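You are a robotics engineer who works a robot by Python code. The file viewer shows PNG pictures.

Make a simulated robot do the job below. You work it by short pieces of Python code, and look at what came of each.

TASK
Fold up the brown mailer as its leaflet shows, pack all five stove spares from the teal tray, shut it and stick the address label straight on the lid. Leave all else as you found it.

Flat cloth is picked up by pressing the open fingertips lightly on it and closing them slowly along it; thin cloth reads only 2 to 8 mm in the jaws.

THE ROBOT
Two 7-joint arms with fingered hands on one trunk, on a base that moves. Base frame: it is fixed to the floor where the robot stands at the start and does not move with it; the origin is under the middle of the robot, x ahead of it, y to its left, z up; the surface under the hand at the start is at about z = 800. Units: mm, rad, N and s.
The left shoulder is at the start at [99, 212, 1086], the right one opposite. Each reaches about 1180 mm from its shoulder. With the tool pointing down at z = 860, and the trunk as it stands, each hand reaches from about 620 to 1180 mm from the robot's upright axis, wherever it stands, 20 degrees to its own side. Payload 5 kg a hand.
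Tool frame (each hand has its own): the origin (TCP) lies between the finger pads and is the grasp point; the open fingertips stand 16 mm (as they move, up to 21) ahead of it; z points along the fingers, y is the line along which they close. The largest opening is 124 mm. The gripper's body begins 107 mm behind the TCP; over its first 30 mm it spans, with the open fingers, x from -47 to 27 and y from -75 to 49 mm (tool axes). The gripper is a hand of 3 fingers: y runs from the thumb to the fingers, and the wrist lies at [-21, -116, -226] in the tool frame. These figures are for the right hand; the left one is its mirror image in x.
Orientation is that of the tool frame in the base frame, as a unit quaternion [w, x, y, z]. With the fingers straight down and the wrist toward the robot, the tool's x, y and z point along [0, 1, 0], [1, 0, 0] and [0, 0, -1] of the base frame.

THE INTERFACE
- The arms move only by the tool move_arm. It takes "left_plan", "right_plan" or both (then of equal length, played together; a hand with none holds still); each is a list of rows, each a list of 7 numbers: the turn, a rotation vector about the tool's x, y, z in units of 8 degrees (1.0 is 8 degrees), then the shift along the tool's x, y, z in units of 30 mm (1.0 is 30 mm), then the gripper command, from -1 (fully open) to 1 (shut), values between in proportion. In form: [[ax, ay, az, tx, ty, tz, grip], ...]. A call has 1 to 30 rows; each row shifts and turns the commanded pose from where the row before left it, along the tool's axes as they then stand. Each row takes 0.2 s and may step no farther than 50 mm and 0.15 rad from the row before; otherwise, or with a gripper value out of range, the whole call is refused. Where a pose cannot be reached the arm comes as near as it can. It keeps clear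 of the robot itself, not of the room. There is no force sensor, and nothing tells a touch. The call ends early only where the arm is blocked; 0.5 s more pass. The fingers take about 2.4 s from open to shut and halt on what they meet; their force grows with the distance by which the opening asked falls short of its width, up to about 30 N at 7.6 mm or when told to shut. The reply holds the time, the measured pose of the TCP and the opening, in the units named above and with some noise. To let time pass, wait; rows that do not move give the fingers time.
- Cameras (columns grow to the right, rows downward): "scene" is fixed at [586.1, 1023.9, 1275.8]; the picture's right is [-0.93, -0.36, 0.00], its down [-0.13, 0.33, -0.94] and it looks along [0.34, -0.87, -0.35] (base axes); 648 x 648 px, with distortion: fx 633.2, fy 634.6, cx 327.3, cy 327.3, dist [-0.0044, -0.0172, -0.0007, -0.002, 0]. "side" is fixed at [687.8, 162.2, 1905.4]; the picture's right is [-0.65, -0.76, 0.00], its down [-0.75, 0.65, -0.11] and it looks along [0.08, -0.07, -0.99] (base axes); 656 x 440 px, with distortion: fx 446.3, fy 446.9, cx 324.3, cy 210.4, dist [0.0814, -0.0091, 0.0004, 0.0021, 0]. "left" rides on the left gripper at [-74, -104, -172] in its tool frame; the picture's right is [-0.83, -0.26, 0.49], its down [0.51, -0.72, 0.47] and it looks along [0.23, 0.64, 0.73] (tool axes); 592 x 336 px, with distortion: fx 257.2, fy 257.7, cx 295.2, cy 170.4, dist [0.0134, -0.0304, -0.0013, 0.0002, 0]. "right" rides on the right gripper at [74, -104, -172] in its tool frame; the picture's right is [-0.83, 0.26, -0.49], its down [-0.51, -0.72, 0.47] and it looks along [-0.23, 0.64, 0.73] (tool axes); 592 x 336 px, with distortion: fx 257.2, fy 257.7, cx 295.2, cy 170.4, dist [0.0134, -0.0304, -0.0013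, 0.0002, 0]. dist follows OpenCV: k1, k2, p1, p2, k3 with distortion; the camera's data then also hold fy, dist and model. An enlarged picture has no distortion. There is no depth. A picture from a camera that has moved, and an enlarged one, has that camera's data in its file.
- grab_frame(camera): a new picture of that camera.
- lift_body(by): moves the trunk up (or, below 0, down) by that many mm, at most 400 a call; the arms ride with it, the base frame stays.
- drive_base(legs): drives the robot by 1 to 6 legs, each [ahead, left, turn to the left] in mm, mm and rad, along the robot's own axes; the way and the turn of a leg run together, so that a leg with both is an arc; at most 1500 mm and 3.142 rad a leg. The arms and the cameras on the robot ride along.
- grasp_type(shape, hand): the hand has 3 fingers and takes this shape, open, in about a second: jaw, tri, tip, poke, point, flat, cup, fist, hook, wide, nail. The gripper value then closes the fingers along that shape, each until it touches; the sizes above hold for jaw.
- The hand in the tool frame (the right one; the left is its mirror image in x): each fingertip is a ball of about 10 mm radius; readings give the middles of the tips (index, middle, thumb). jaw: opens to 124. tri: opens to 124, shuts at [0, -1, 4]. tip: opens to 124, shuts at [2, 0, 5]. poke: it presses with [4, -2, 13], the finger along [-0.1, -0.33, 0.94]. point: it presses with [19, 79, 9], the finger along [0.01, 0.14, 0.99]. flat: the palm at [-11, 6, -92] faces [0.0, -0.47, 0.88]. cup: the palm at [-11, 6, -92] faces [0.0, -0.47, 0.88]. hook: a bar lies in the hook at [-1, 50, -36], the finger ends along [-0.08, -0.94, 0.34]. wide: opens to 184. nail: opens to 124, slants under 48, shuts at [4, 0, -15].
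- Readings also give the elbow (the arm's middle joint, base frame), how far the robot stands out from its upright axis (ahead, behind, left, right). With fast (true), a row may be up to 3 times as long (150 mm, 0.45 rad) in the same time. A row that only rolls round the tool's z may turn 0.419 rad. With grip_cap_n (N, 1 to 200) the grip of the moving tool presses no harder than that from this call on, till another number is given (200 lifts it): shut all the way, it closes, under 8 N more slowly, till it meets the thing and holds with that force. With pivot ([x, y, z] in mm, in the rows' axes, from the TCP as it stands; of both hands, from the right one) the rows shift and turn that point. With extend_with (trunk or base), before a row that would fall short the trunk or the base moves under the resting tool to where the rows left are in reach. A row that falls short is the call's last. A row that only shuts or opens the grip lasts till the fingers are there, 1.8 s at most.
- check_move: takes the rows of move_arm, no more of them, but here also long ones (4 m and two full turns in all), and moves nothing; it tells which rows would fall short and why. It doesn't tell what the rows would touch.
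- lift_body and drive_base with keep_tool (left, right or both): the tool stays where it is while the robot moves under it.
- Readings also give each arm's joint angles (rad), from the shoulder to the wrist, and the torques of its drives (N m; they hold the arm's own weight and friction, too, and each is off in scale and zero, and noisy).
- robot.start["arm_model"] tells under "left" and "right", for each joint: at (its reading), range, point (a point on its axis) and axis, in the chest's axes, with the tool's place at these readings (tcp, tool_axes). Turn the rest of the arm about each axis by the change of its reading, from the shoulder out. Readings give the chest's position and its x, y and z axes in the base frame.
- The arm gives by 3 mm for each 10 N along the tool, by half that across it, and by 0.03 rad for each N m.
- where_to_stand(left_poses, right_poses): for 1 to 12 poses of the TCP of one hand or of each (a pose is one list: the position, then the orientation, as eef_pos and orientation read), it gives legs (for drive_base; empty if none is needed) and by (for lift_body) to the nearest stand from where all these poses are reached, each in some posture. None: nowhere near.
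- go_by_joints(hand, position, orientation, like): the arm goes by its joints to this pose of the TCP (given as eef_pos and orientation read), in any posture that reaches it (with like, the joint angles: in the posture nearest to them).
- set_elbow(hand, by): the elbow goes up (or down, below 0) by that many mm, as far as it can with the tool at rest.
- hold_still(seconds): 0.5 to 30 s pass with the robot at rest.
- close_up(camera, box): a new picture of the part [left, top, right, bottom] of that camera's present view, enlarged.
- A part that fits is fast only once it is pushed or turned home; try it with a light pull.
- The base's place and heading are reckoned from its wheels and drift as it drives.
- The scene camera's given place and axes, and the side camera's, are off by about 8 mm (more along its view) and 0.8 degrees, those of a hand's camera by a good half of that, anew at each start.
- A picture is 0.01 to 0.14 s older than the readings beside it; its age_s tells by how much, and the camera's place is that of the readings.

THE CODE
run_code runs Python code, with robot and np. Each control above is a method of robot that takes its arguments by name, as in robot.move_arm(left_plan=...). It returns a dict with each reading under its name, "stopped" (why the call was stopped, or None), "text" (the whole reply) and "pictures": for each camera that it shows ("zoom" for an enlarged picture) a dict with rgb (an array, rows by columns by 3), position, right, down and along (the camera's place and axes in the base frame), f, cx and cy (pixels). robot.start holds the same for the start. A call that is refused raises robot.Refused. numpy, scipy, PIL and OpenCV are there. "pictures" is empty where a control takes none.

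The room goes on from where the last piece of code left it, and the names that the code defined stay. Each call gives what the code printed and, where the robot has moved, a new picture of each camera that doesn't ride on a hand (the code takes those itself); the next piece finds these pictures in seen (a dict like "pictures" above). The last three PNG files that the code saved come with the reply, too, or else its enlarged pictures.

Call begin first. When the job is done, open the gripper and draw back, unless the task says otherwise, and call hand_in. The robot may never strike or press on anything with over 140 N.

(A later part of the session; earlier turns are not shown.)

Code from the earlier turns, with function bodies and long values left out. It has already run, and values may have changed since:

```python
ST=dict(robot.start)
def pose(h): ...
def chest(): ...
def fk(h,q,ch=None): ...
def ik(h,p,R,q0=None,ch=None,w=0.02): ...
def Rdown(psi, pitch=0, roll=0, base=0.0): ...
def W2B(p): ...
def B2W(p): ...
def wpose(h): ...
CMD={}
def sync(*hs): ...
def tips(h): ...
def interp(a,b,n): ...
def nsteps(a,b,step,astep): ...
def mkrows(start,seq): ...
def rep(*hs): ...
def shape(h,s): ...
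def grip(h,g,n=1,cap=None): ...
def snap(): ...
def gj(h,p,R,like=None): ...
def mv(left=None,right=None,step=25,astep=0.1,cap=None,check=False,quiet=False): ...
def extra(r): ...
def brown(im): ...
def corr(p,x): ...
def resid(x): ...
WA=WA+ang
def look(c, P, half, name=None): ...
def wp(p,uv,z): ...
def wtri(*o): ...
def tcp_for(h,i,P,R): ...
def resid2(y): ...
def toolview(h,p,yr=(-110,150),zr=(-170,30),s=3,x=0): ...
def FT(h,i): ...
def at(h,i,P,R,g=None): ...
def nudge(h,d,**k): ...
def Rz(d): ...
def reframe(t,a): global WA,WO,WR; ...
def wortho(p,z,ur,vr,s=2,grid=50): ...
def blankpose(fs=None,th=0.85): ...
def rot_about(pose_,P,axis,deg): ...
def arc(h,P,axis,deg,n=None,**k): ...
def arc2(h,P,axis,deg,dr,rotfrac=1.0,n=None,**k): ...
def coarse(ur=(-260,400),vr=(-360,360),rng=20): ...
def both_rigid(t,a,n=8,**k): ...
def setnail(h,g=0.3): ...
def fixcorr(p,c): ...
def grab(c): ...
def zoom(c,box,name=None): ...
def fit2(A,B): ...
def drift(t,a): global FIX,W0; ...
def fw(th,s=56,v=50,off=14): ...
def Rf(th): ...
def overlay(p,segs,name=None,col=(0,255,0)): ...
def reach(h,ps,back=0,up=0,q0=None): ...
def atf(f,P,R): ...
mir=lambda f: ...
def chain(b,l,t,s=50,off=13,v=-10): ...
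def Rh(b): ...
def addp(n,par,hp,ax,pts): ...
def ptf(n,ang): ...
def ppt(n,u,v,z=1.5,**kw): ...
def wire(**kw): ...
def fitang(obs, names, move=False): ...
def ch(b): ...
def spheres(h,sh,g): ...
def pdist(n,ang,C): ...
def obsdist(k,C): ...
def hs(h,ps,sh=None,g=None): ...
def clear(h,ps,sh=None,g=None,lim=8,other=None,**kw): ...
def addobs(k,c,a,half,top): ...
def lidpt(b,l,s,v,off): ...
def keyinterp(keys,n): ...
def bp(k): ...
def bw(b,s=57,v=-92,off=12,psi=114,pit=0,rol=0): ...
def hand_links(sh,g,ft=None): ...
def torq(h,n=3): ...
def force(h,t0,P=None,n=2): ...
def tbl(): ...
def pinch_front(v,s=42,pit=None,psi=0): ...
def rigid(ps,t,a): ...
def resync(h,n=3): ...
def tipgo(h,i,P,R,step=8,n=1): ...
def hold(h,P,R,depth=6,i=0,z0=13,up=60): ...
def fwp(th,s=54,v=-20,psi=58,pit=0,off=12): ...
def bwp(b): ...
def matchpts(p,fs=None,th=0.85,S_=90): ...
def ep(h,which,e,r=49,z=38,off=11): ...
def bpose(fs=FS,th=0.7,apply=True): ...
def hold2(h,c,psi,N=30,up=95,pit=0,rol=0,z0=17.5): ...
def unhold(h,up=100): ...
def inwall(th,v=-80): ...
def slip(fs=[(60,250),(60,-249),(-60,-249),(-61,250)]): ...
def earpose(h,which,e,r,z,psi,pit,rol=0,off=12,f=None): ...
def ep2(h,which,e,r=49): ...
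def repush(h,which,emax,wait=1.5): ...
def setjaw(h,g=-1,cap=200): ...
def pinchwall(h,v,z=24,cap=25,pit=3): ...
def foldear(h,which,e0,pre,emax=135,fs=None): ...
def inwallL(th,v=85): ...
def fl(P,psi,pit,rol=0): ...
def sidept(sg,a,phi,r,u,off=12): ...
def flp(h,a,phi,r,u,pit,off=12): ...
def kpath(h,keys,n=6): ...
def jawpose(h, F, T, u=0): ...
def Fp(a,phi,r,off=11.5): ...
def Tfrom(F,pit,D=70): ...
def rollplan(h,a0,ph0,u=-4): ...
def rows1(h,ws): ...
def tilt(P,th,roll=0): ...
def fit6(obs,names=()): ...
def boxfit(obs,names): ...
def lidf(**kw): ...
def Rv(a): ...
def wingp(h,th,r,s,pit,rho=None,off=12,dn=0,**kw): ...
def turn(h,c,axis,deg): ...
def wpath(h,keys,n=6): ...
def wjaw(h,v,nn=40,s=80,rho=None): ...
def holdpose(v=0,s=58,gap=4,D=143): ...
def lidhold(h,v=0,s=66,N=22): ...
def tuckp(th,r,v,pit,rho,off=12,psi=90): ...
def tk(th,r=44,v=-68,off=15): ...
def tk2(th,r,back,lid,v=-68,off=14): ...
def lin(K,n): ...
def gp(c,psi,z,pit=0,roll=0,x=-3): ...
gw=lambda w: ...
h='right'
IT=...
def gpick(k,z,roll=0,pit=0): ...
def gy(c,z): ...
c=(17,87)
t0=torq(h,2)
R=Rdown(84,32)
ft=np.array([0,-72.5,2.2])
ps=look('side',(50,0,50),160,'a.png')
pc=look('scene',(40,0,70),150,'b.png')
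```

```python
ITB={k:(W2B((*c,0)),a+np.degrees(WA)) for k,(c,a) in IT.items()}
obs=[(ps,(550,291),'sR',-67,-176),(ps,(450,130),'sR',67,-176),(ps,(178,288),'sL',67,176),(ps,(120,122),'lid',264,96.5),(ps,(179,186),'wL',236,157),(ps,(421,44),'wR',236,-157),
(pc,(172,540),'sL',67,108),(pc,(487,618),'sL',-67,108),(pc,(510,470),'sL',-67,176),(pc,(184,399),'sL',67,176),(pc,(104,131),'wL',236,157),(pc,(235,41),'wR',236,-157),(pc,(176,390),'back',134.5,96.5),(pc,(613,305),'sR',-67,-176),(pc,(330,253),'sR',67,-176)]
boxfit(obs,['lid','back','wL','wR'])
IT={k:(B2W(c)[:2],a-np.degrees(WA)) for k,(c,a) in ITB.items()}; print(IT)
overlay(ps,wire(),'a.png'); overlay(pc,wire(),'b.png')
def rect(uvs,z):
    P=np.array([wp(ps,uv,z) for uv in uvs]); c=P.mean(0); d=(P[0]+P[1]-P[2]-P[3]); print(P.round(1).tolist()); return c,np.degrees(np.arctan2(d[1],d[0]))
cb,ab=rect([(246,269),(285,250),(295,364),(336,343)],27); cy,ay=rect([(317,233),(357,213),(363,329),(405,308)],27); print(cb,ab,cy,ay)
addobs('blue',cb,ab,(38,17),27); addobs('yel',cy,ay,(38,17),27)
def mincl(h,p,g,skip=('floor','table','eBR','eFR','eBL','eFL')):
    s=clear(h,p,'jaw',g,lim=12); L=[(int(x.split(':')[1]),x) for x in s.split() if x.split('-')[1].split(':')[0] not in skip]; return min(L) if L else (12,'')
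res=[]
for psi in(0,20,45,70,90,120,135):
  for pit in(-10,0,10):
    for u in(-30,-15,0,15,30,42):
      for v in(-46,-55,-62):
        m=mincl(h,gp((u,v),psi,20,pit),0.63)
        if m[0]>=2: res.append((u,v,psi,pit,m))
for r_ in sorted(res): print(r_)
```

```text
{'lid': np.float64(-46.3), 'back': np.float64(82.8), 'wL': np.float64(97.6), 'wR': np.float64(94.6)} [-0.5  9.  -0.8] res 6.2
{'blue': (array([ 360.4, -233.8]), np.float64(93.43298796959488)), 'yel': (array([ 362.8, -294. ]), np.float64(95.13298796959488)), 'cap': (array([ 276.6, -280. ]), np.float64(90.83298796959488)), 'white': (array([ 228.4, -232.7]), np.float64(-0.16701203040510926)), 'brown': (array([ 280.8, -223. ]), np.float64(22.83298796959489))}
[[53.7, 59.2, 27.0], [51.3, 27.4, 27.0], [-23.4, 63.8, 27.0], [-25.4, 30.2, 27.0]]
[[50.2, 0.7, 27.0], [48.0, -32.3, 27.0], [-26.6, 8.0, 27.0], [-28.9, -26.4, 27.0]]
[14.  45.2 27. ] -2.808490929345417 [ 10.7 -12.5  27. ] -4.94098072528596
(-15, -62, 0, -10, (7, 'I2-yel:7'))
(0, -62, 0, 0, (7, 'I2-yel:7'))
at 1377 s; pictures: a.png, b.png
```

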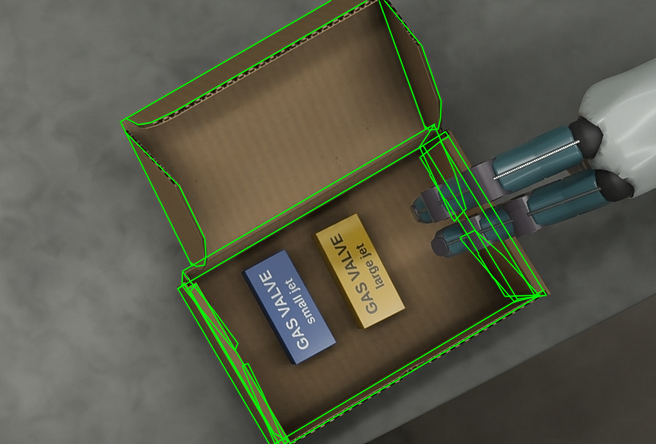

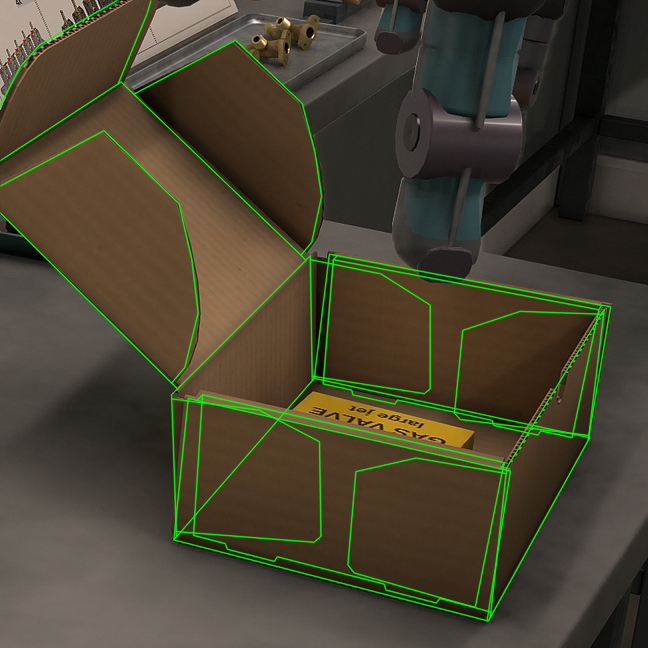

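```python
addobs('blue',(14,50),-3,(38,17),27); addobs('yel',(11,16),-3,(38,17),27)
res=[]
for psi in(45,70,90,110):
  for pit in(-10,-5,0,5):
    for u in(-28,-15,0,15,30):
      for v in(-40,-46,-52):
        m=mincl(h,gp((u,v),psi,20,pit),0.63)
        if m[0]>=3: res.append((u,v,psi,pit,m))
for r_ in sorted(res): print(r_)
R=Rdown(82,35)
PP=[at(h,2,(10,-50,110),R),at(h,2,(10,-50,18),R),at(h,2,(10,-13,18),R)]
for p in PP: print(mincl(h,p,-1))
print(reach(h,PP)[0])
for k in('white','brown'):
    for dpsi in(0,180): print(k,IT[k][1]+dpsi,reach(h,[gp(IT[k][0],IT[k][1]+dpsi,19)])[0])
```

```text
(-15, -52, 45, -5, (4, 'I2-yel:4'))
(-15, -52, 45, 0, (4, 'T1-front:4'))
(0, -52, 45, -5, (4, 'I2-yel:4'))
(0, -52, 45, 0, (5, 'I2-yel:5'))
(0, -52, 45, 5, (6, 'T1-iR:6'))
(12, '')
(12, '')
(1, 'T3-yel:1')
['0.35', '0.42', '0.42']
white -0.16701203040510926 ['0.65']
white 179.83298796959488 ['0.14']
brown 22.83298796959489 ['0.86']
brown 202.83298796959488 ['X23']
at 1377 s; pictures: none, as the robot has not moved
```

```python
res=[]
for psi in(45,60,75,90):
  for pit in(-8,0,8):
    for u in(-28,-18,20,30):
      for v in(-36,-42,-48,-54):
        m=mincl(h,gp((u,v),psi,24,pit),0.68)
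        if m[0]>=2: res.append((u,v,psi,pit,m))
for r_ in sorted(res): print(r_)
print(hand_links('jaw',0.68))
```

```text
(-28, -54, 60, -8, (4, 'T2-front:4'))
(-28, -54, 75, -8, (5, 'I2-yel:5'))
(-28, -54, 90, -8, (2, 'M2-yel:2'))
(-28, -48, 75, 0, (3, 'I2-yel:3'))
(-18, -54, 45, -8, (7, 'I2-yel:7'))
(-18, -54, 45, 0, (4, 'T2-front:4'))
(-18, -54, 60, -8, (5, 'I2-yel:5'))
(-18, -54, 60, 0, (4, 'T2-iR:4'))
(-18, -54, 75, -8, (4, 'I2-yel:4'))
(-18, -54, 90, -8, (2, 'M2-yel:2'))
(-18, -48, 45, -8, (2, 'I2-yel:2'))
(-18, -48, 45, 0, (4, 'T2-front:4'))
(-18, -48, 60, 0, (2, 'I2-yel:2'))
(-18, -48, 75, 0, (2, 'I2-yel:2'))
(-18, -42, 60, 8, (2, 'I2-yel:2'))
(20, -54, 60, 0, (2, 'M1-back:2'))
(20, -54, 75, -8, (3, 'I2-yel:3'))
{'I': array([[ 12. ,  40. , -92. ],
       [ 10.2,  47.3, -37.9],
       [  9.2,  34.6,  -5.4],
       [  8.2,  18.1,   4.8]]), 'M': array([[-18. ,  45. , -97. ],
       [-17. ,  52.8, -35.2],
       [-16. ,  36.3,  -3.3],
       [-16. ,  18.2,   5. ]]), 'T': array([[   5. ,  -33. , -105. ],
       [   3. ,  -39.6,  -55.8],
       [   1. ,  -29.9,  -16.5],
       [   0. ,  -20.8,    4.7]])}
at 1377 s; pictures: none, as the robot has not moved
```

```python
R=Rdown(82,35)
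PP=[atf(ft,(12,-52,110),R),atf(ft,(12,-52,18),R),atf(ft,(13,-14,18),R)]
mv(right=PP[:2],step=12,quiet=True); mv(right=[PP[2]],step=4)
mv(right=[atf(ft,(13,-25,18),R),atf(ft,(10,-30,120),R)],step=12,quiet=True)
mv(right=[gp((20,-240),70,130)],quiet=True)
grip(h,gw(24),2)
def gk(k,z,psi=None): return gp(IT[k][0],IT[k][1] if psi is None else psi,z,-5,0,-3.5)
print(reach(h,[gk('white',110),gk('white',21)])[0],clear(h,gk('white',110),lim=30),clear(h,gk('white',21),lim=30))
mv(right=[gp((150,-250),30,120),gk('white',100)],quiet=True); resync(h,2)
mv(right=[gk('white',44)],step=12)
ps=look('side',(20,0,40),130); overlay(ps,wire(),'a.png')
pr=look('right',(*IT['white'][0],20),55,'b.png')
```

```text
right tcp [21.3 43.9 64. ] err [0.2 0.3 2.6] aerr [-0.4 -0.  -0.4] w 118.9 tips [[21.7, 104.0, 100.3], [46.5, 103.5, 100.9], [13.0, -13.8, 21.7]]
['0.67', '0.70']  I2-tray:-12 M2-tray:-12 I3-tray:-10 M3-tray:-10 T3-tray:-10 T2-tray:-6 M1-tray:6 I1-tray:9 I3-table:9
right tcp [ 229.  -229.5   49.2] err [ 0.2 -0.2  0.7] aerr [-0.1  0.  -0.2] w 23.5 tips [[250.5, -221.7, 43.0], [250.1, -245.1, 42.8], [203.9, -229.3, 47.2]]
at 1400 s; pictures: scene, side, a.png, b.png
```

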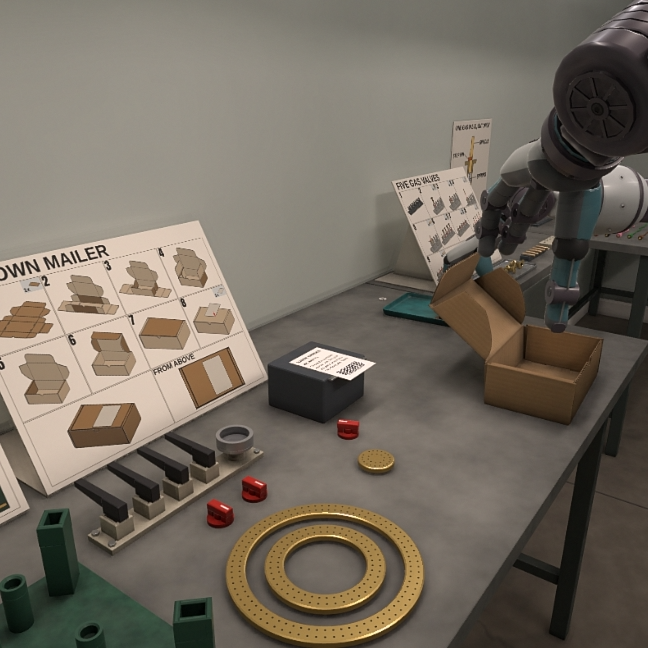

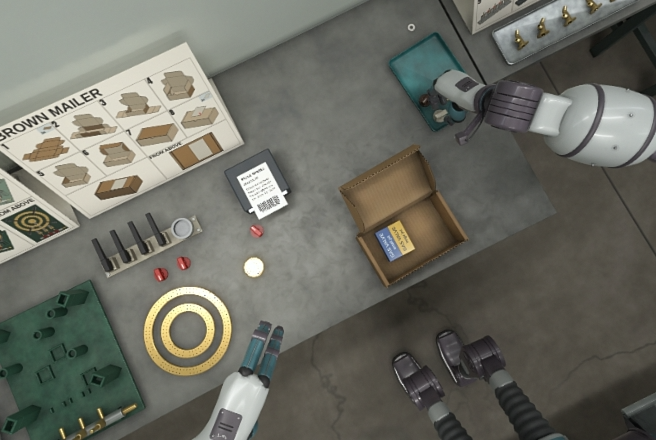

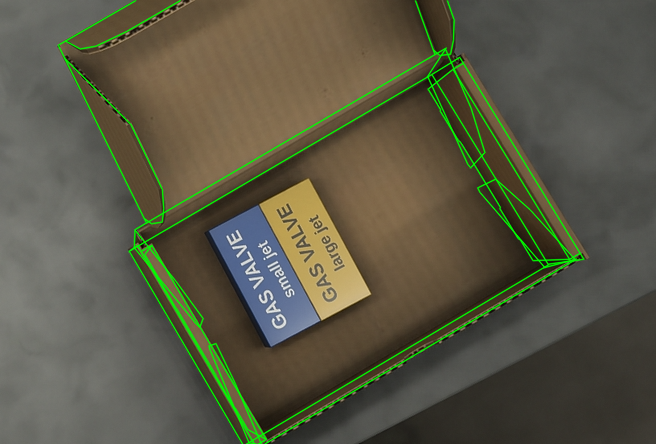

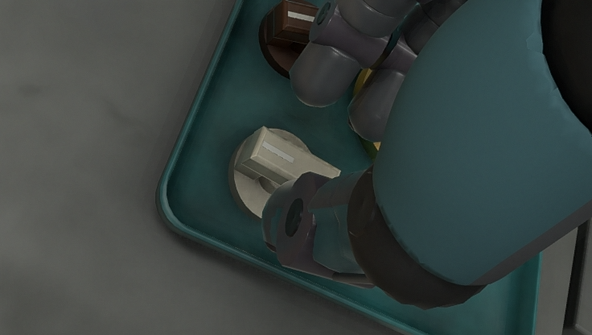

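```python
print('white bar',wp(pr,(264,126),25),wp(pr,(250,158),25),wp(pr,(341,171),25))
mv(right=[gk('white',58),gk('brown',58),gk('brown',44)],step=12)
pr=look('right',(*IT['brown'][0],20),55,'a.png')
ps=look('side',(*IT['brown'][0],20),70,'b.png')
```

```text
white bar [ 233.6 -215.    25. ] [ 221.8 -214.6   25. ] [ 232.8 -245.6   25. ]
right tcp [ 280.2 -220.1   48.5] err [ 0.5 -0.5  0. ] aerr [-0.4  0.1  0.1] w 23.5 tips [[296.9, -204.5, 42.2], [305.8, -226.1, 42.1], [257.1, -229.9, 46.6]]
at 1405 s; pictures: scene, side, a.png, b.png
```

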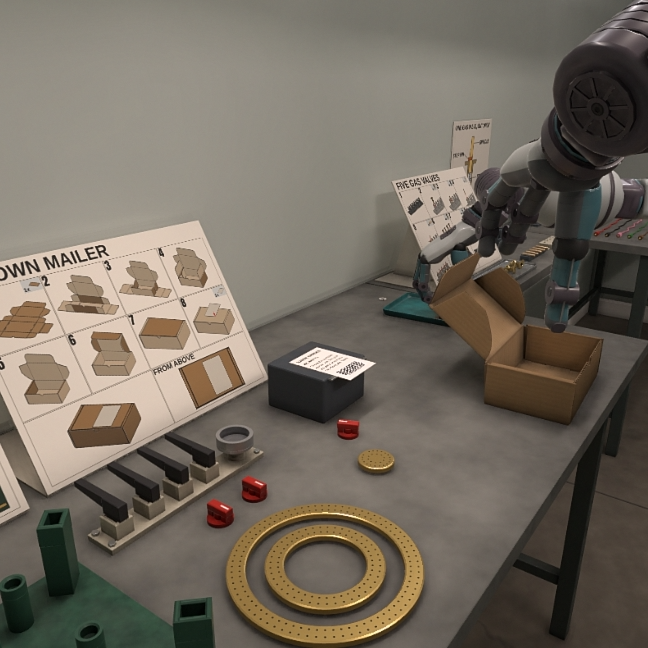

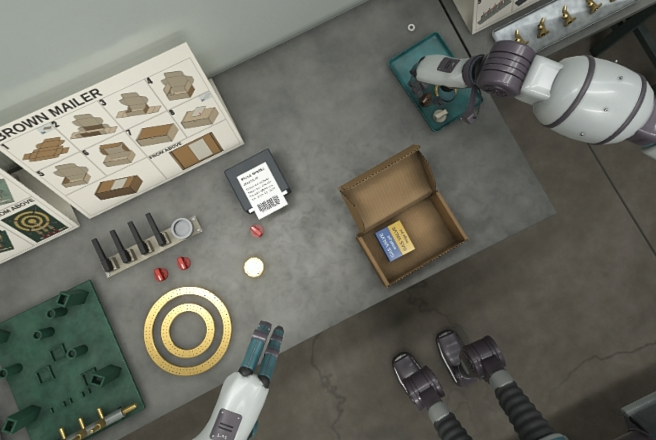

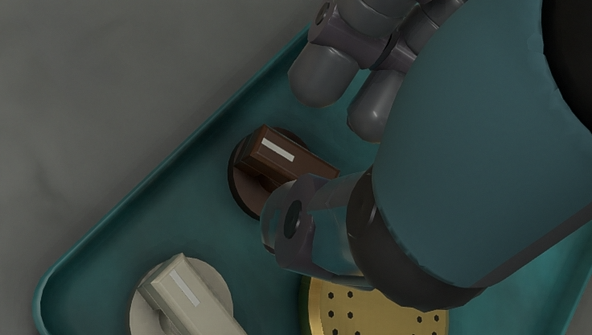

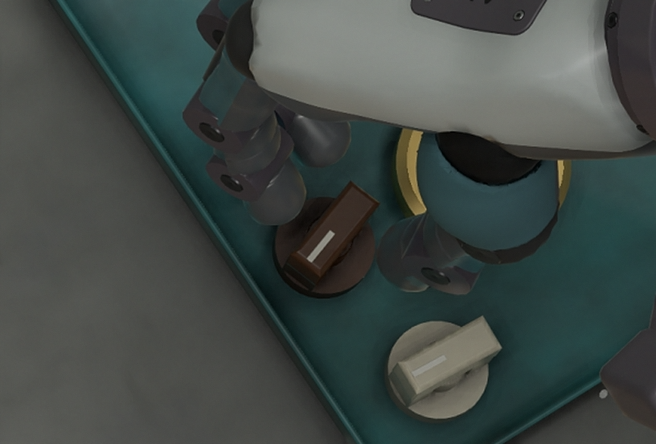

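```python
A_,B_,C_=wp(pr,(265,124),25),wp(pr,(249,156),25),wp(pr,(341,170),25); c=(B_+C_)/2; d=A_-C_; ang=np.degrees(np.arctan2(d[1],d[0]))-90; print(A_,B_,C_,c,ang, 'side',wp(ps,(336,227),25))
c=c[:2]+[0,-1]
IT['brown']=(c,ang)
mv(right=[gk('brown',40)],step=5,quiet=True)
mv(right=[gk('brown',20)],step=5)
grip(h,1,1,cap=10); grip(h,1,3); rep(h)
mv(right=[(CMD[h][0]+[0,0,15],None)],step=5,quiet=True)
mv(right=[(CMD[h][0]+[0,0,75],None)],step=15)
pr=look('right',CMD[h][0],50,'a.png')
pz=look('scene',CMD[h][0],70,'b.png')
```

```text
[ 279.3 -204.5   25. ] [ 267.8 -208.3   25. ] [ 290.1 -232.8   25. ] [ 279.  -220.5   25. ] 20.88767954745819 side [ 278.4 -221.1   25. ]
right tcp [ 279.5 -218.8   24.5] err [ 1.4 -0.7  0. ] aerr [-0.3  0.2 -0.1] w 23.5 tips [[296.7, -203.8, 18.2], [304.8, -225.8, 18.1], [256.0, -227.8, 22.6]]
right tcp [ 277.7 -218.2   26.1] err [-0.4 -0.1  1.6] aerr [-0.4  0.  -0. ] w 7.7 tips [[286.7, -204.9, 20.0], [297.3, -227.7, 20.4], [264.1, -223.2, 22.4]]
right tcp [ 278.7 -216.2  113.2] err [ 0.6  1.9 -1.3] aerr [-0.4  0.  -0. ] w 7.3 tips [[287.7, -203.0, 107.1], [296.9, -226.3, 107.2], [265.1, -220.3, 110.6]]
at 1413 s; pictures: scene, side, a.png, b.png
```

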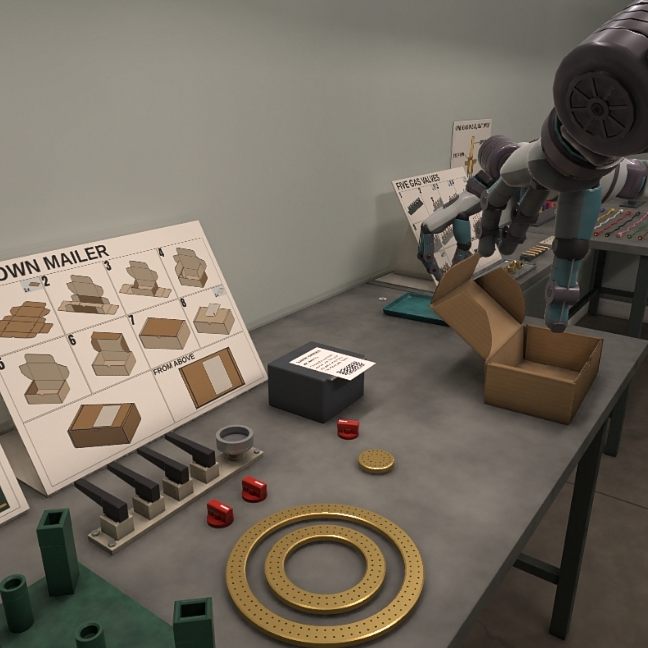

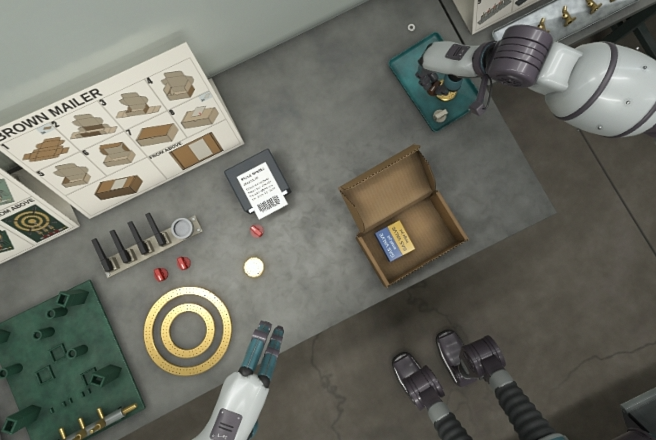

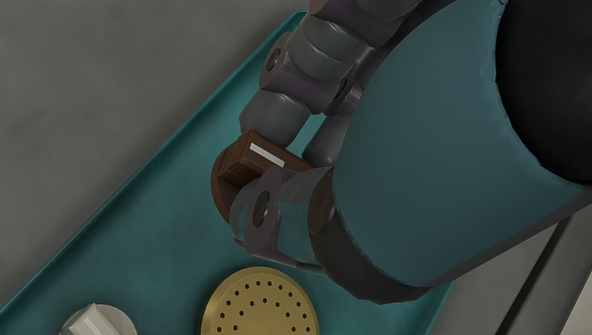

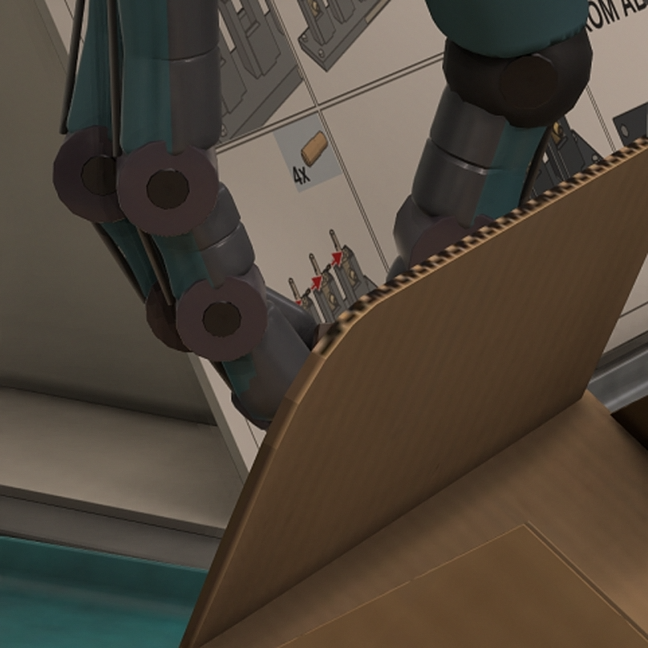

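```python
def pk(c,z,psi=73): return gp(c,psi,z,-5,0,-3.5)
addobs('blue',(13,47),-2,(38,17),27); addobs('yel',(13,13),-2,(38,17),27)
c=(21,-56)
path=[gp((170,-250),50,112,-5),pk((15,-240),112),pk((15,-120),112),pk((15,-56),112),pk(c,80)]
for p in path+[pk(c,50),pk(c,21)]: print(mincl(h,p,0.7),end=' ')
print(reach(h,path+[pk(c,21)])[0])
mv(right=path[:4],step=20,quiet=True); resync(h,2)
mv(right=[pk(c,80),pk(c,30)],step=10); t0=torq(h,2); mv(right=[pk(c,20.5)],step=3); print(force(h,t0))
grip(h,gw(19),2); rep(h)
mv(right=[pk(c,70),pk((15,-56),112)],step=10,quiet=True)
mv(right=[pk((15,-240),120)],quiet=True)
ps=look('side',(20,0,40),130); overlay(ps,wire(),'a.png')
```

```text
(12, '') (12, '') (12, '') (12, '') (12, '') (6, 'T2-iR:6') (2, 'I2-yel:2') ['0.68', '0.37', '0.31', '0.31', '0.33', '0.36']
right tcp [ 17.1 -54.6  33.9] err [-0.7  0.  -0.6] aerr [0.  0.  0.3] w 7.9 tips [[13.5, -39.0, 28.5], [35.2, -45.2, 27.5], [11.9, -67.8, 31.2]]
right tcp [ 16.7 -54.9  24.8] err [-1.  -0.3 -0.2] aerr [0.2 0.1 0.3] w 8.0 tips [[13.2, -39.4, 19.4], [34.9, -45.6, 18.4], [11.6, -68.2, 22.1]]
[ 0.2 -0.5 -0.3]
right tcp [ 16.8 -55.   25. ] err [-1.  -0.4  0. ] aerr [0.1 0.  0.3] w 18.6 tips [[14.3, -35.0, 18.6], [36.2, -41.9, 18.0], [10.3, -75.1, 23.4]]
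at 1431 s; pictures: scene, side, a.png
```

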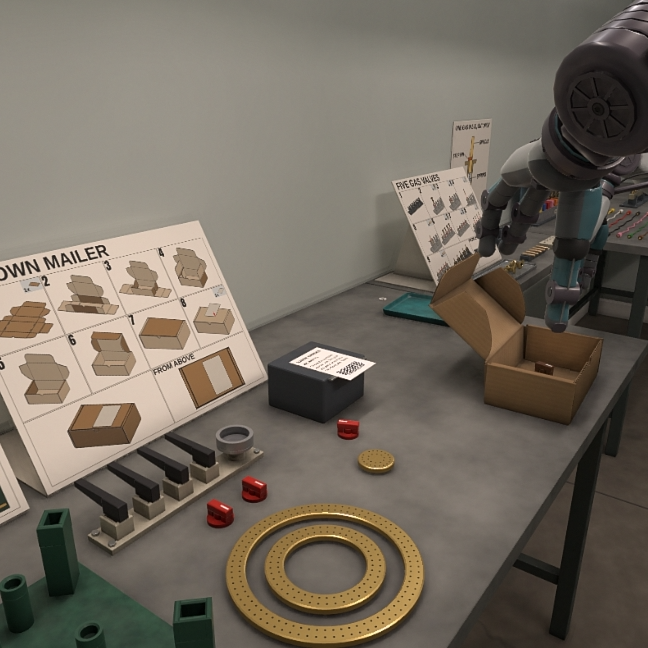

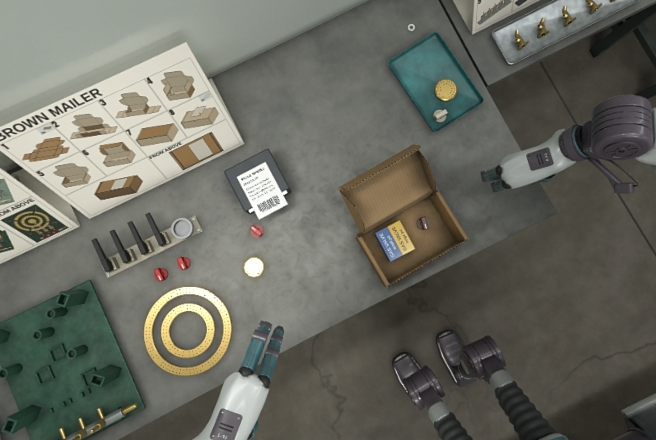

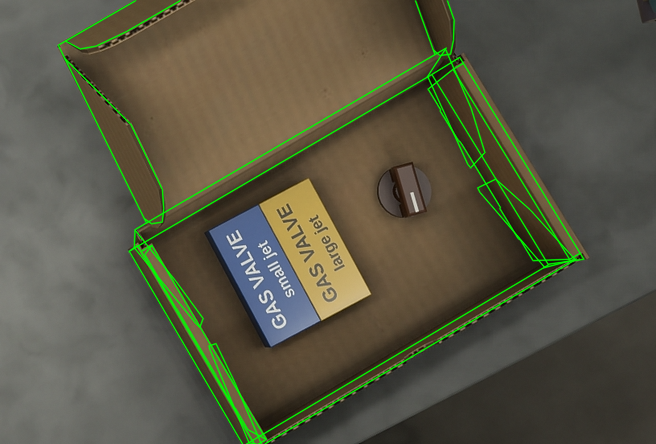

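```python
print('brown at',wp(ps,(404,190),8))
IT['white']=(np.array([227.3,-231.1]),-1.0)
grip(h,gw(25),2)
mv(right=[gp((150,-250),30,120),gk('white',100)],quiet=True); resync(h,2)
mv(right=[gk('white',44)],step=12)
pr=look('right',(*IT['white'][0],20),55,'a.png')
mv(right=[gk('white',20)],step=5)
grip(h,1,1,cap=10); grip(h,1,3); rep(h)
mv(right=[(CMD[h][0]+[0,0,15],None)],step=5,quiet=True)
mv(right=[(CMD[h][0]+[0,0,75],None)],step=15)
pr=look('right',CMD[h][0],50,'b.png')
```

```text
brown at [ 14.9 -54.3   8. ]
right tcp [ 230.3 -227.4   48.7] err [2.5 0.2 0.2] aerr [-0.1  0.1 -0. ] w 23.7 tips [[252.6, -219.5, 41.4], [251.5, -243.1, 41.9], [205.3, -227.5, 46.5]]
right tcp [ 228.9 -226.8   29.9] err [1.2 0.8 5.4] aerr [-0.1  0.1 -0. ] w 24.3 tips [[251.2, -218.8, 22.6], [250.1, -242.5, 23.1], [203.9, -226.9, 27.7]]
right tcp [ 228.6 -228.5   24.4] err [ 0.8 -0.9 -0.1] aerr [-0.2 -0.   0.1] w 7.5 tips [[241.7, -219.8, 18.6], [239.9, -245.3, 18.8], [212.9, -228.3, 22.4]]
right tcp [ 228.9 -227.4  114.5] err [1.2 0.2 0. ] aerr [-0.2 -0.   0.1] w 7.5 tips [[242.0, -218.7, 108.7], [240.3, -244.2, 108.9], [213.3, -227.2, 112.5]]
at 1445 s; pictures: scene, side, a.png, b.png
```

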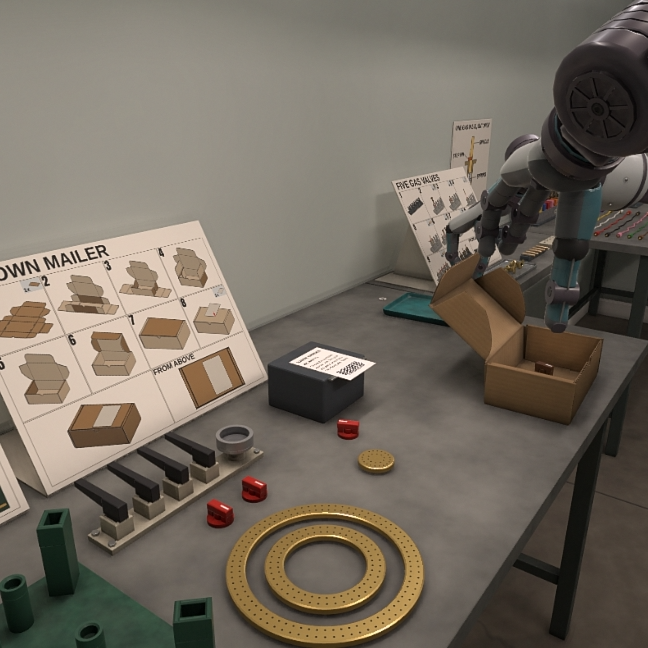

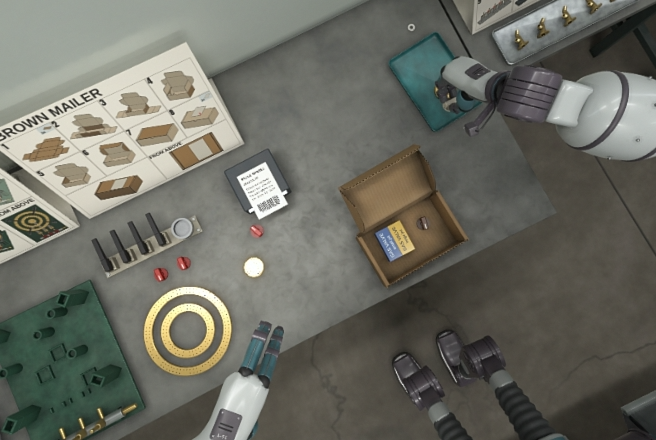

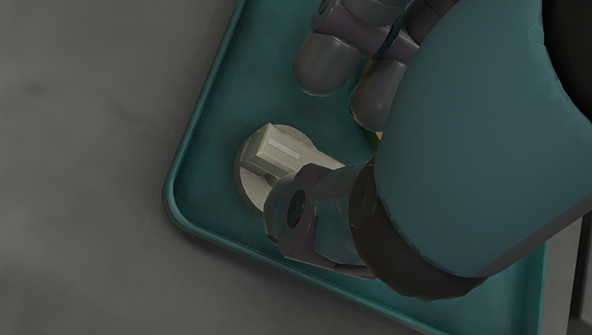

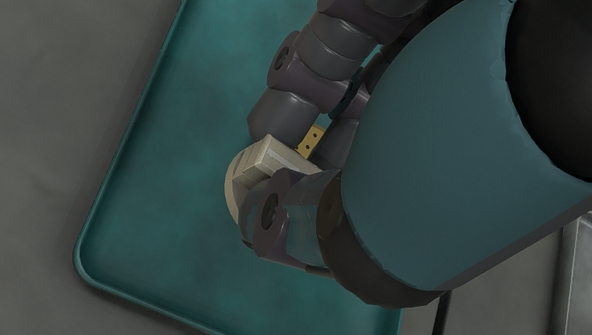

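```python
addobs('brown',(19,-56),-17,(16,8),25)
c=(-22,-55)
path=[gp((170,-250),40,112,-5),pk((15,-240),112,78),pk((0,-120),112,78),pk((-15,-56),112,78),pk(c,80,78)]
for p in path+[pk(c,50,78),pk(c,21,78)]: print(mincl(h,p,0.7),end=' ')
print(reach(h,path+[pk(c,21,78)])[0])
mv(right=path[:4],step=20,quiet=True); resync(h,2)
mv(right=[pk(c,80,78),pk(c,30,78)],step=10); t0=torq(h,2); mv(right=[pk(c,20,78)],step=3); print(force(h,t0))
grip(h,gw(19),2); rep(h)
mv(right=[pk(c,70,78),pk((-10,-56),112,78)],step=10,quiet=True)
mv(right=[pk((15,-240),120)],quiet=True)
ps=look('side',(20,0,40),130); overlay(ps,wire(),'a.png')
pt2=zoom('side',(370,20,520,140),'b.png')
pc=look('scene',(120,345,8),45,'c.png')
```

```text
(12, '') (12, '') (12, '') (12, '') (12, '') (6, 'T2-iR:6') (2, 'T2-iR:2') ['0.64', '0.39', '0.30', '0.26', '0.25', '0.28']
right tcp [-24.  -52.8  33.5] err [ 1.4  1.1 -1. ] aerr [-0.  -0.1  0.1] w 7.2 tips [[-29.4, -39.1, 27.7], [-5.3, -44.8, 27.9], [-25.5, -67.8, 30.4]]
right tcp [-25.3 -55.   24.5] err [ 0.  -1.1  0. ] aerr [ 0.1 -0.1  0.1] w 7.2 tips [[-30.7, -41.4, 18.7], [-7.5, -47.9, 20.1], [-27.4, -71.5, 21.5]]
[0.3 0.7 1.4]
right tcp [-25.1 -55.1  24. ] err [ 0.2 -1.2 -0.5] aerr [-0.  -0.1  0.1] w 19.6 tips [[-28.5, -34.4, 17.0], [-5.8, -38.5, 16.7], [-29.9, -76.2, 21.5]]
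at 1464 s; pictures: scene, side, a.png, b.png, c.png
```

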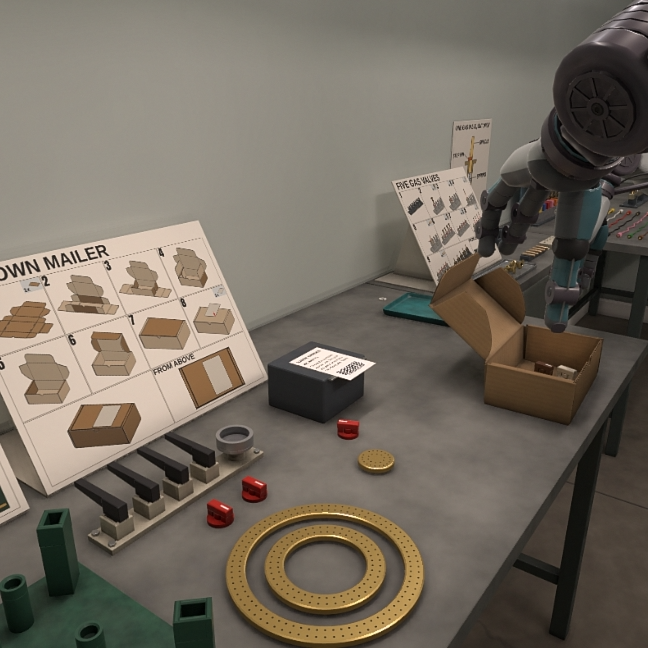

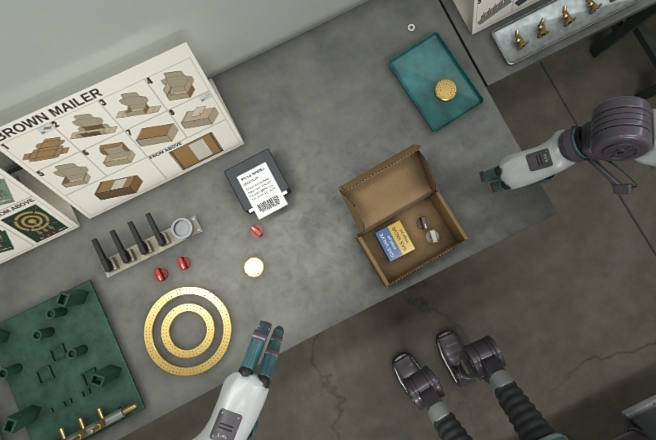

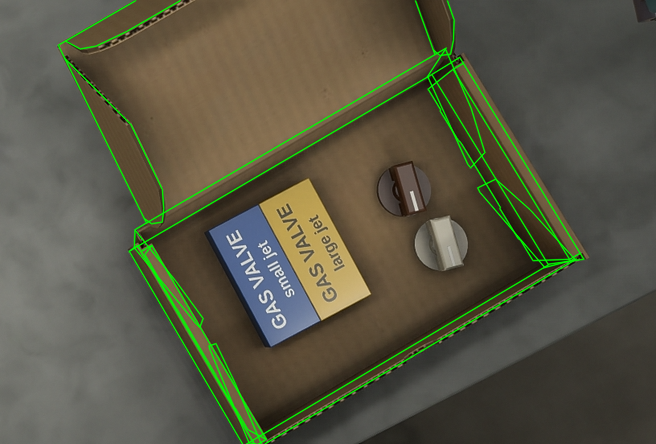

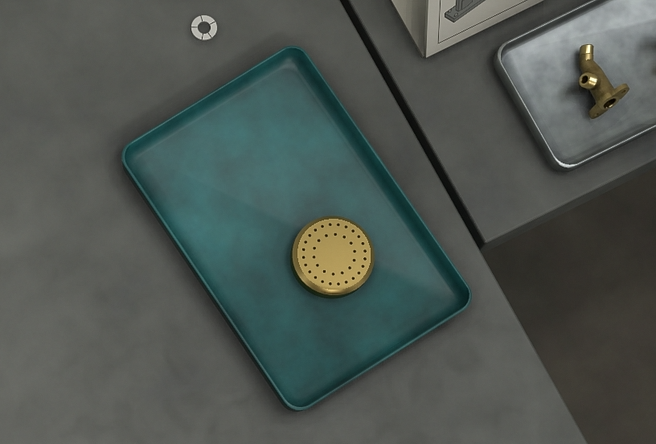

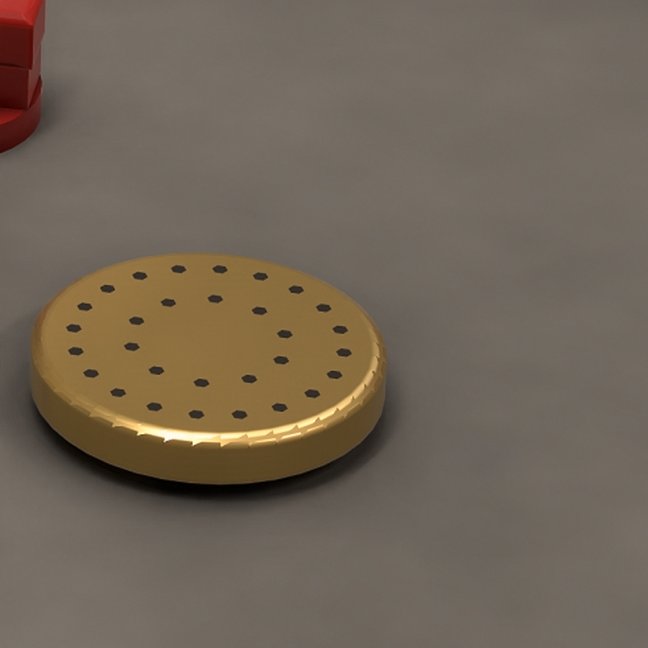

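```python
grip(h,gw(68),2,cap=200); print(ST['right_fingertips'])
def gc(c,z,psi=70): return gp(c,psi,z,-1.5,0,-2)
c=IT['cap'][0]; print(c,wp(pt2,(336,254),14))
print(reach(h,[gc(c,100),gc(c,14)])[0])
mv(right=[gc((170,-270),120),gc(c,90)],quiet=True); resync(h,2)
mv(right=[gc(c,36)],step=12)
pr=look('right',(*c,14),60,'a.png')
pc=look('scene',(*c,14),70,'b.png')
```

```text
[[9.3, 43.7, 5.2], [-16.3, 43.8, 4.7], [0.3, -44.9, 4.2]]
[ 276.6 -280. ] [ 274.6 -278.8   14. ]
['0.71', '0.77']
right tcp [ 277.  -278.2   40.8] err [2.3 1.  0.3] aerr [ 0.1 -0.1  0.2] w 66.6 tips [[283.0, -234.1, 34.5], [307.2, -242.6, 35.0], [261.5, -320.4, 37.7]]
at 1473 s; pictures: scene, side, a.png, b.png
```

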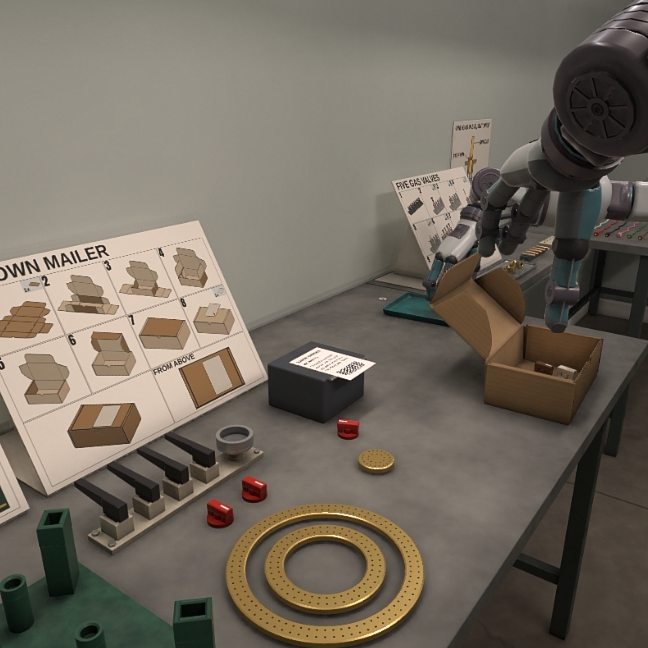

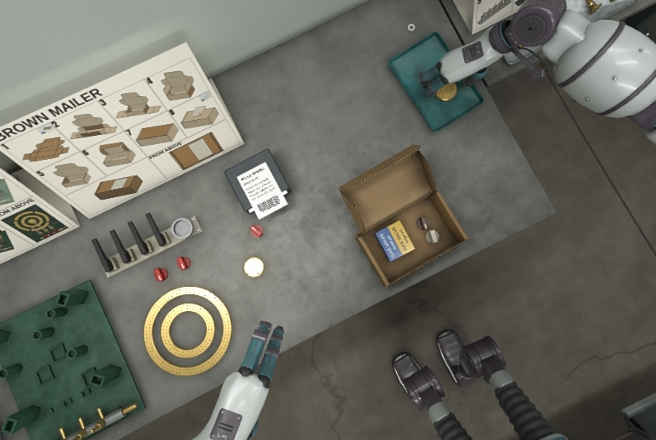

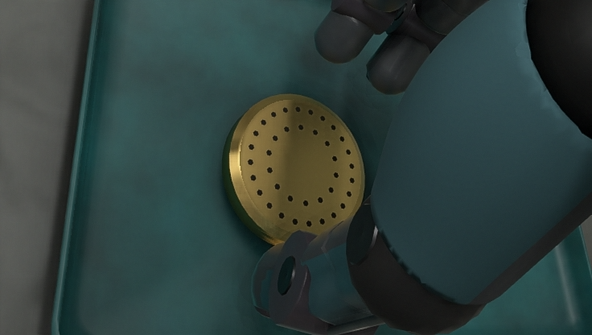

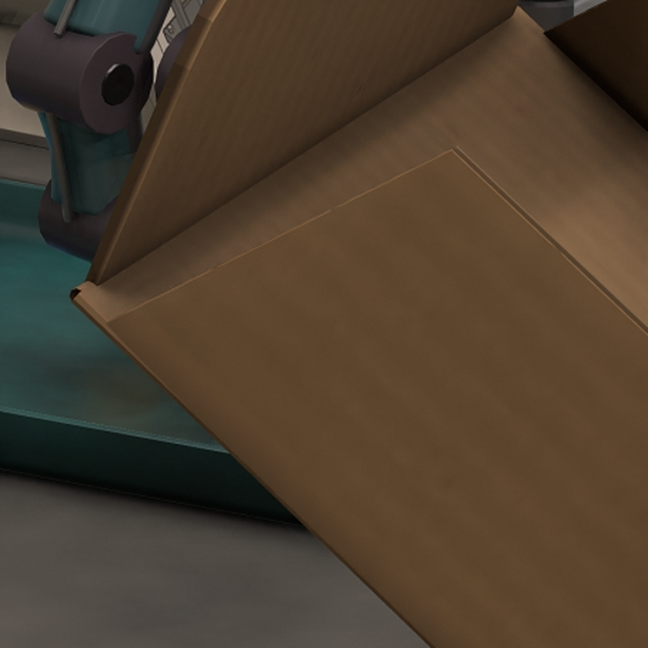

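```python
pts=np.array([wp(pr,uv,14) for uv in((298,109),(251,162),(307,223),(352,180))]); print(pts.round(1).tolist(),wp(pr,(303,166),14))
c=wp(pr,(303,166),14)[:2]; c=c+[-1.5,-1]
mv(right=[gc(c,19)],step=5,quiet=True); t0=torq(h,2)
for z in(15,13,11.5):
    mv(right=[gc(c,z)],step=3,quiet=True); F=force(h,t0); print(z,F,tips(h).round(1).tolist())
    if F[2]>2.5: break
zc=z
grip(h,1,1,cap=18); grip(h,1,3); rep(h)
mv(right=[(CMD[h][0]+[0,0,20],None)],step=4)
pr=look('right',CMD[h][0],60,'a.png')
```

```text
[[276.9, -257.5, 14.0], [258.3, -280.5, 14.0], [280.2, -299.1, 14.0], [299.5, -281.7, 14.0]] [ 278.8 -279.2   14. ]
15 [ 0.3 -0.4  3.4] [[283.0, -234.6, 15.5], [307.1, -243.2, 16.0], [262.1, -321.8, 19.0]]
right tcp [ 276.5 -277.8   21.8] err [1.1 1.6 2.3] aerr [-0.1 -0.1  0.2] w 45.8 tips [[279.2, -243.8, 15.5], [302.2, -254.5, 16.9], [264.5, -309.5, 18.7]]
right tcp [ 276.5 -277.8   39.1] err [ 1.   1.5 -0.4] aerr [-0.1 -0.1  0.1] w 22.8 tips [[275.5, -255.1, 33.9], [297.7, -263.3, 33.6], [269.5, -297.7, 35.6]]
at 1482 s; pictures: scene, side, a.png
```

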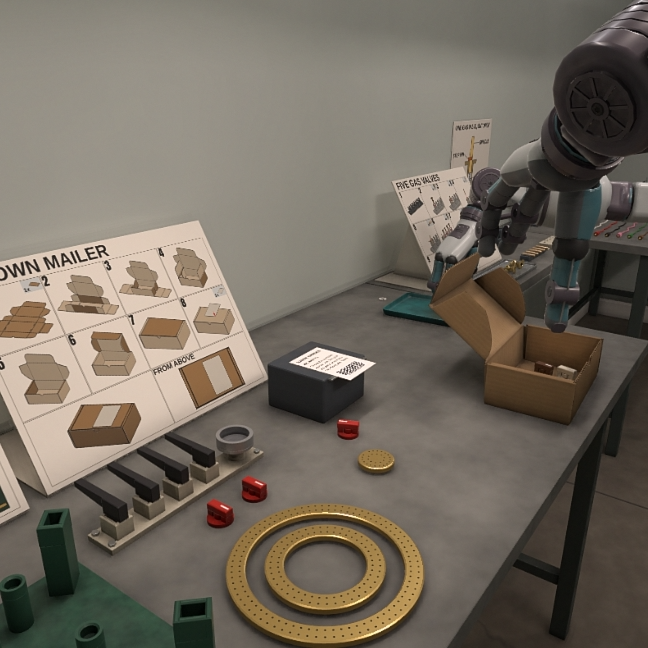

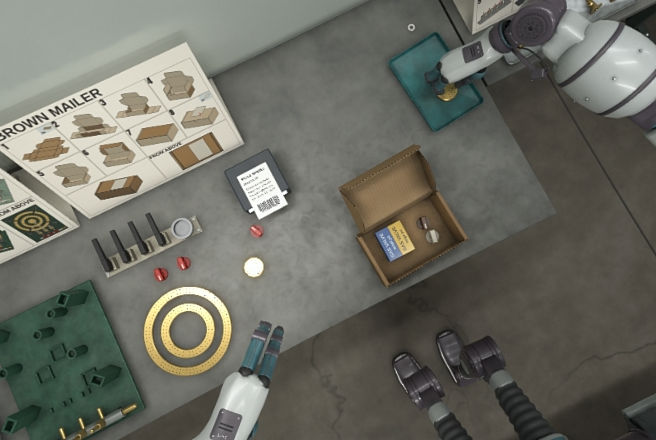

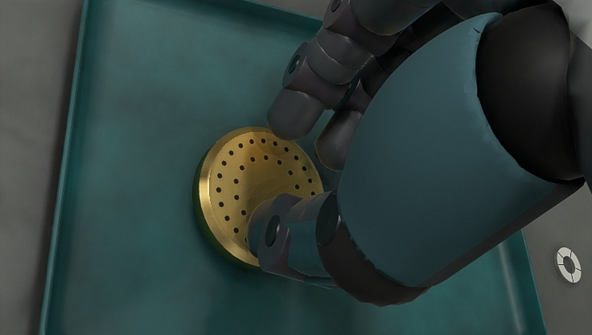

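```python
grip(h,gw(68),2,cap=200)
def gc(c,z,psi=70,pit=1.5): return gp(c,psi,z,pit,0,-2)
mv(right=[gc(c,34)],step=6)
pr=look('right',(*c,14),60,'a.png')
```

```text
right tcp [ 275.8 -280.1   39.3] err [ 0.4 -0.5  0.8] aerr [-0.   0.3  0.2] w 65.5 tips [[282.3, -235.5, 35.6], [305.2, -244.1, 35.3], [260.6, -322.0, 34.1]]
at 1486 s; pictures: scene, side, a.png
```

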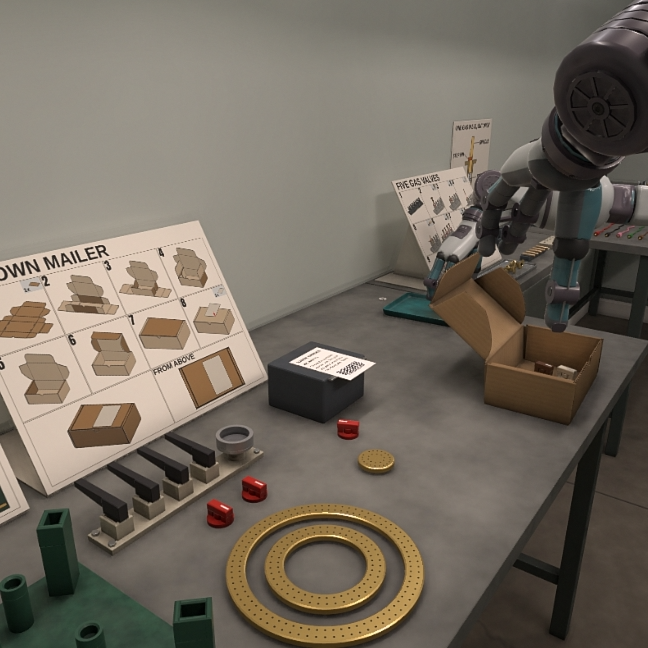

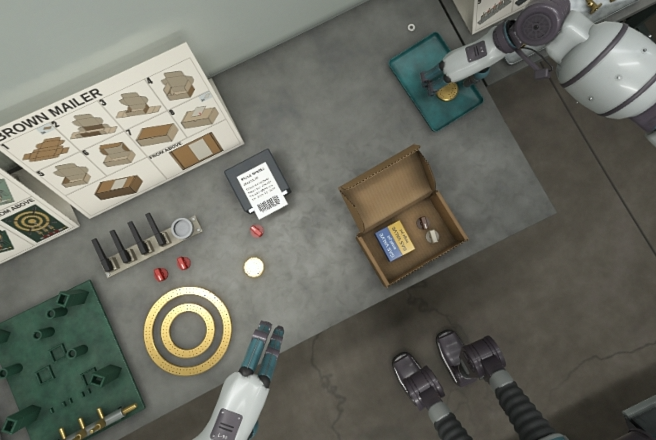

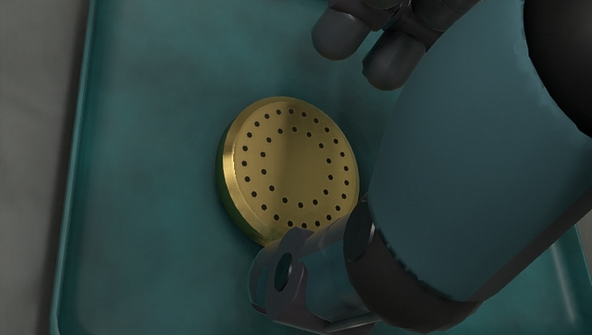

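```python
c=wp(pr,(297,168),14)[:2]; print(c); c=c+[0,0.5]
mv(right=[gc(c,20)],step=5,quiet=True); t0=torq(h,2)
for z in(14.5,13,12,11):
    mv(right=[gc(c,z)],step=3,quiet=True); F=force(h,t0); print(z,F,tips(h).round(1).tolist())
    if F[2]>5: break
zc=z
grip(h,1,1,cap=14); grip(h,1,2); rep(h); print(force(h,t0))
pr=look('right',CMD[h][0],60,'a.png')
mv(right=[(CMD[h][0]+[0,0,6],None)],step=2)
mv(right=[(CMD[h][0]+[0,0,8],None)],step=2)
pr=look('right',CMD[h][0],60,'b.png')
```

```text
[ 277.1 -280.1]
14.5 [ 0.2 -0.4  1.2] [[282.5, -234.2, 15.9], [305.4, -242.8, 15.6], [259.8, -322.2, 15.2]]
13 [-0.  -0.9  5.5] [[282.4, -234.1, 16.0], [305.3, -242.8, 15.8], [260.6, -321.0, 16.2]]
right tcp [ 277.4 -279.5   19.7] err [ 2.3 -0.5  2.2] aerr [-0.3  0.3  0.1] w 45.5 tips [[279.6, -248.3, 16.6], [300.8, -256.9, 15.6], [264.7, -315.3, 14.9]]
[-0.3 -1.8  5.4]
right tcp [ 277.  -277.3   24.3] err [1.8 1.7 0.8] aerr [-0.1  0.2  0.2] w 41.3 tips [[277.2, -248.4, 21.3], [301.2, -258.6, 20.7], [265.7, -308.6, 20.0]]
right tcp [ 276.9 -278.5   33.1] err [1.8 0.5 1.6] aerr [-0.1  0.2  0.2] w 26.7 tips [[278.1, -253.7, 29.2], [297.5, -265.8, 28.0], [267.8, -303.2, 29.6]]
at 1496 s; pictures: scene, side, a.png, b.png
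```

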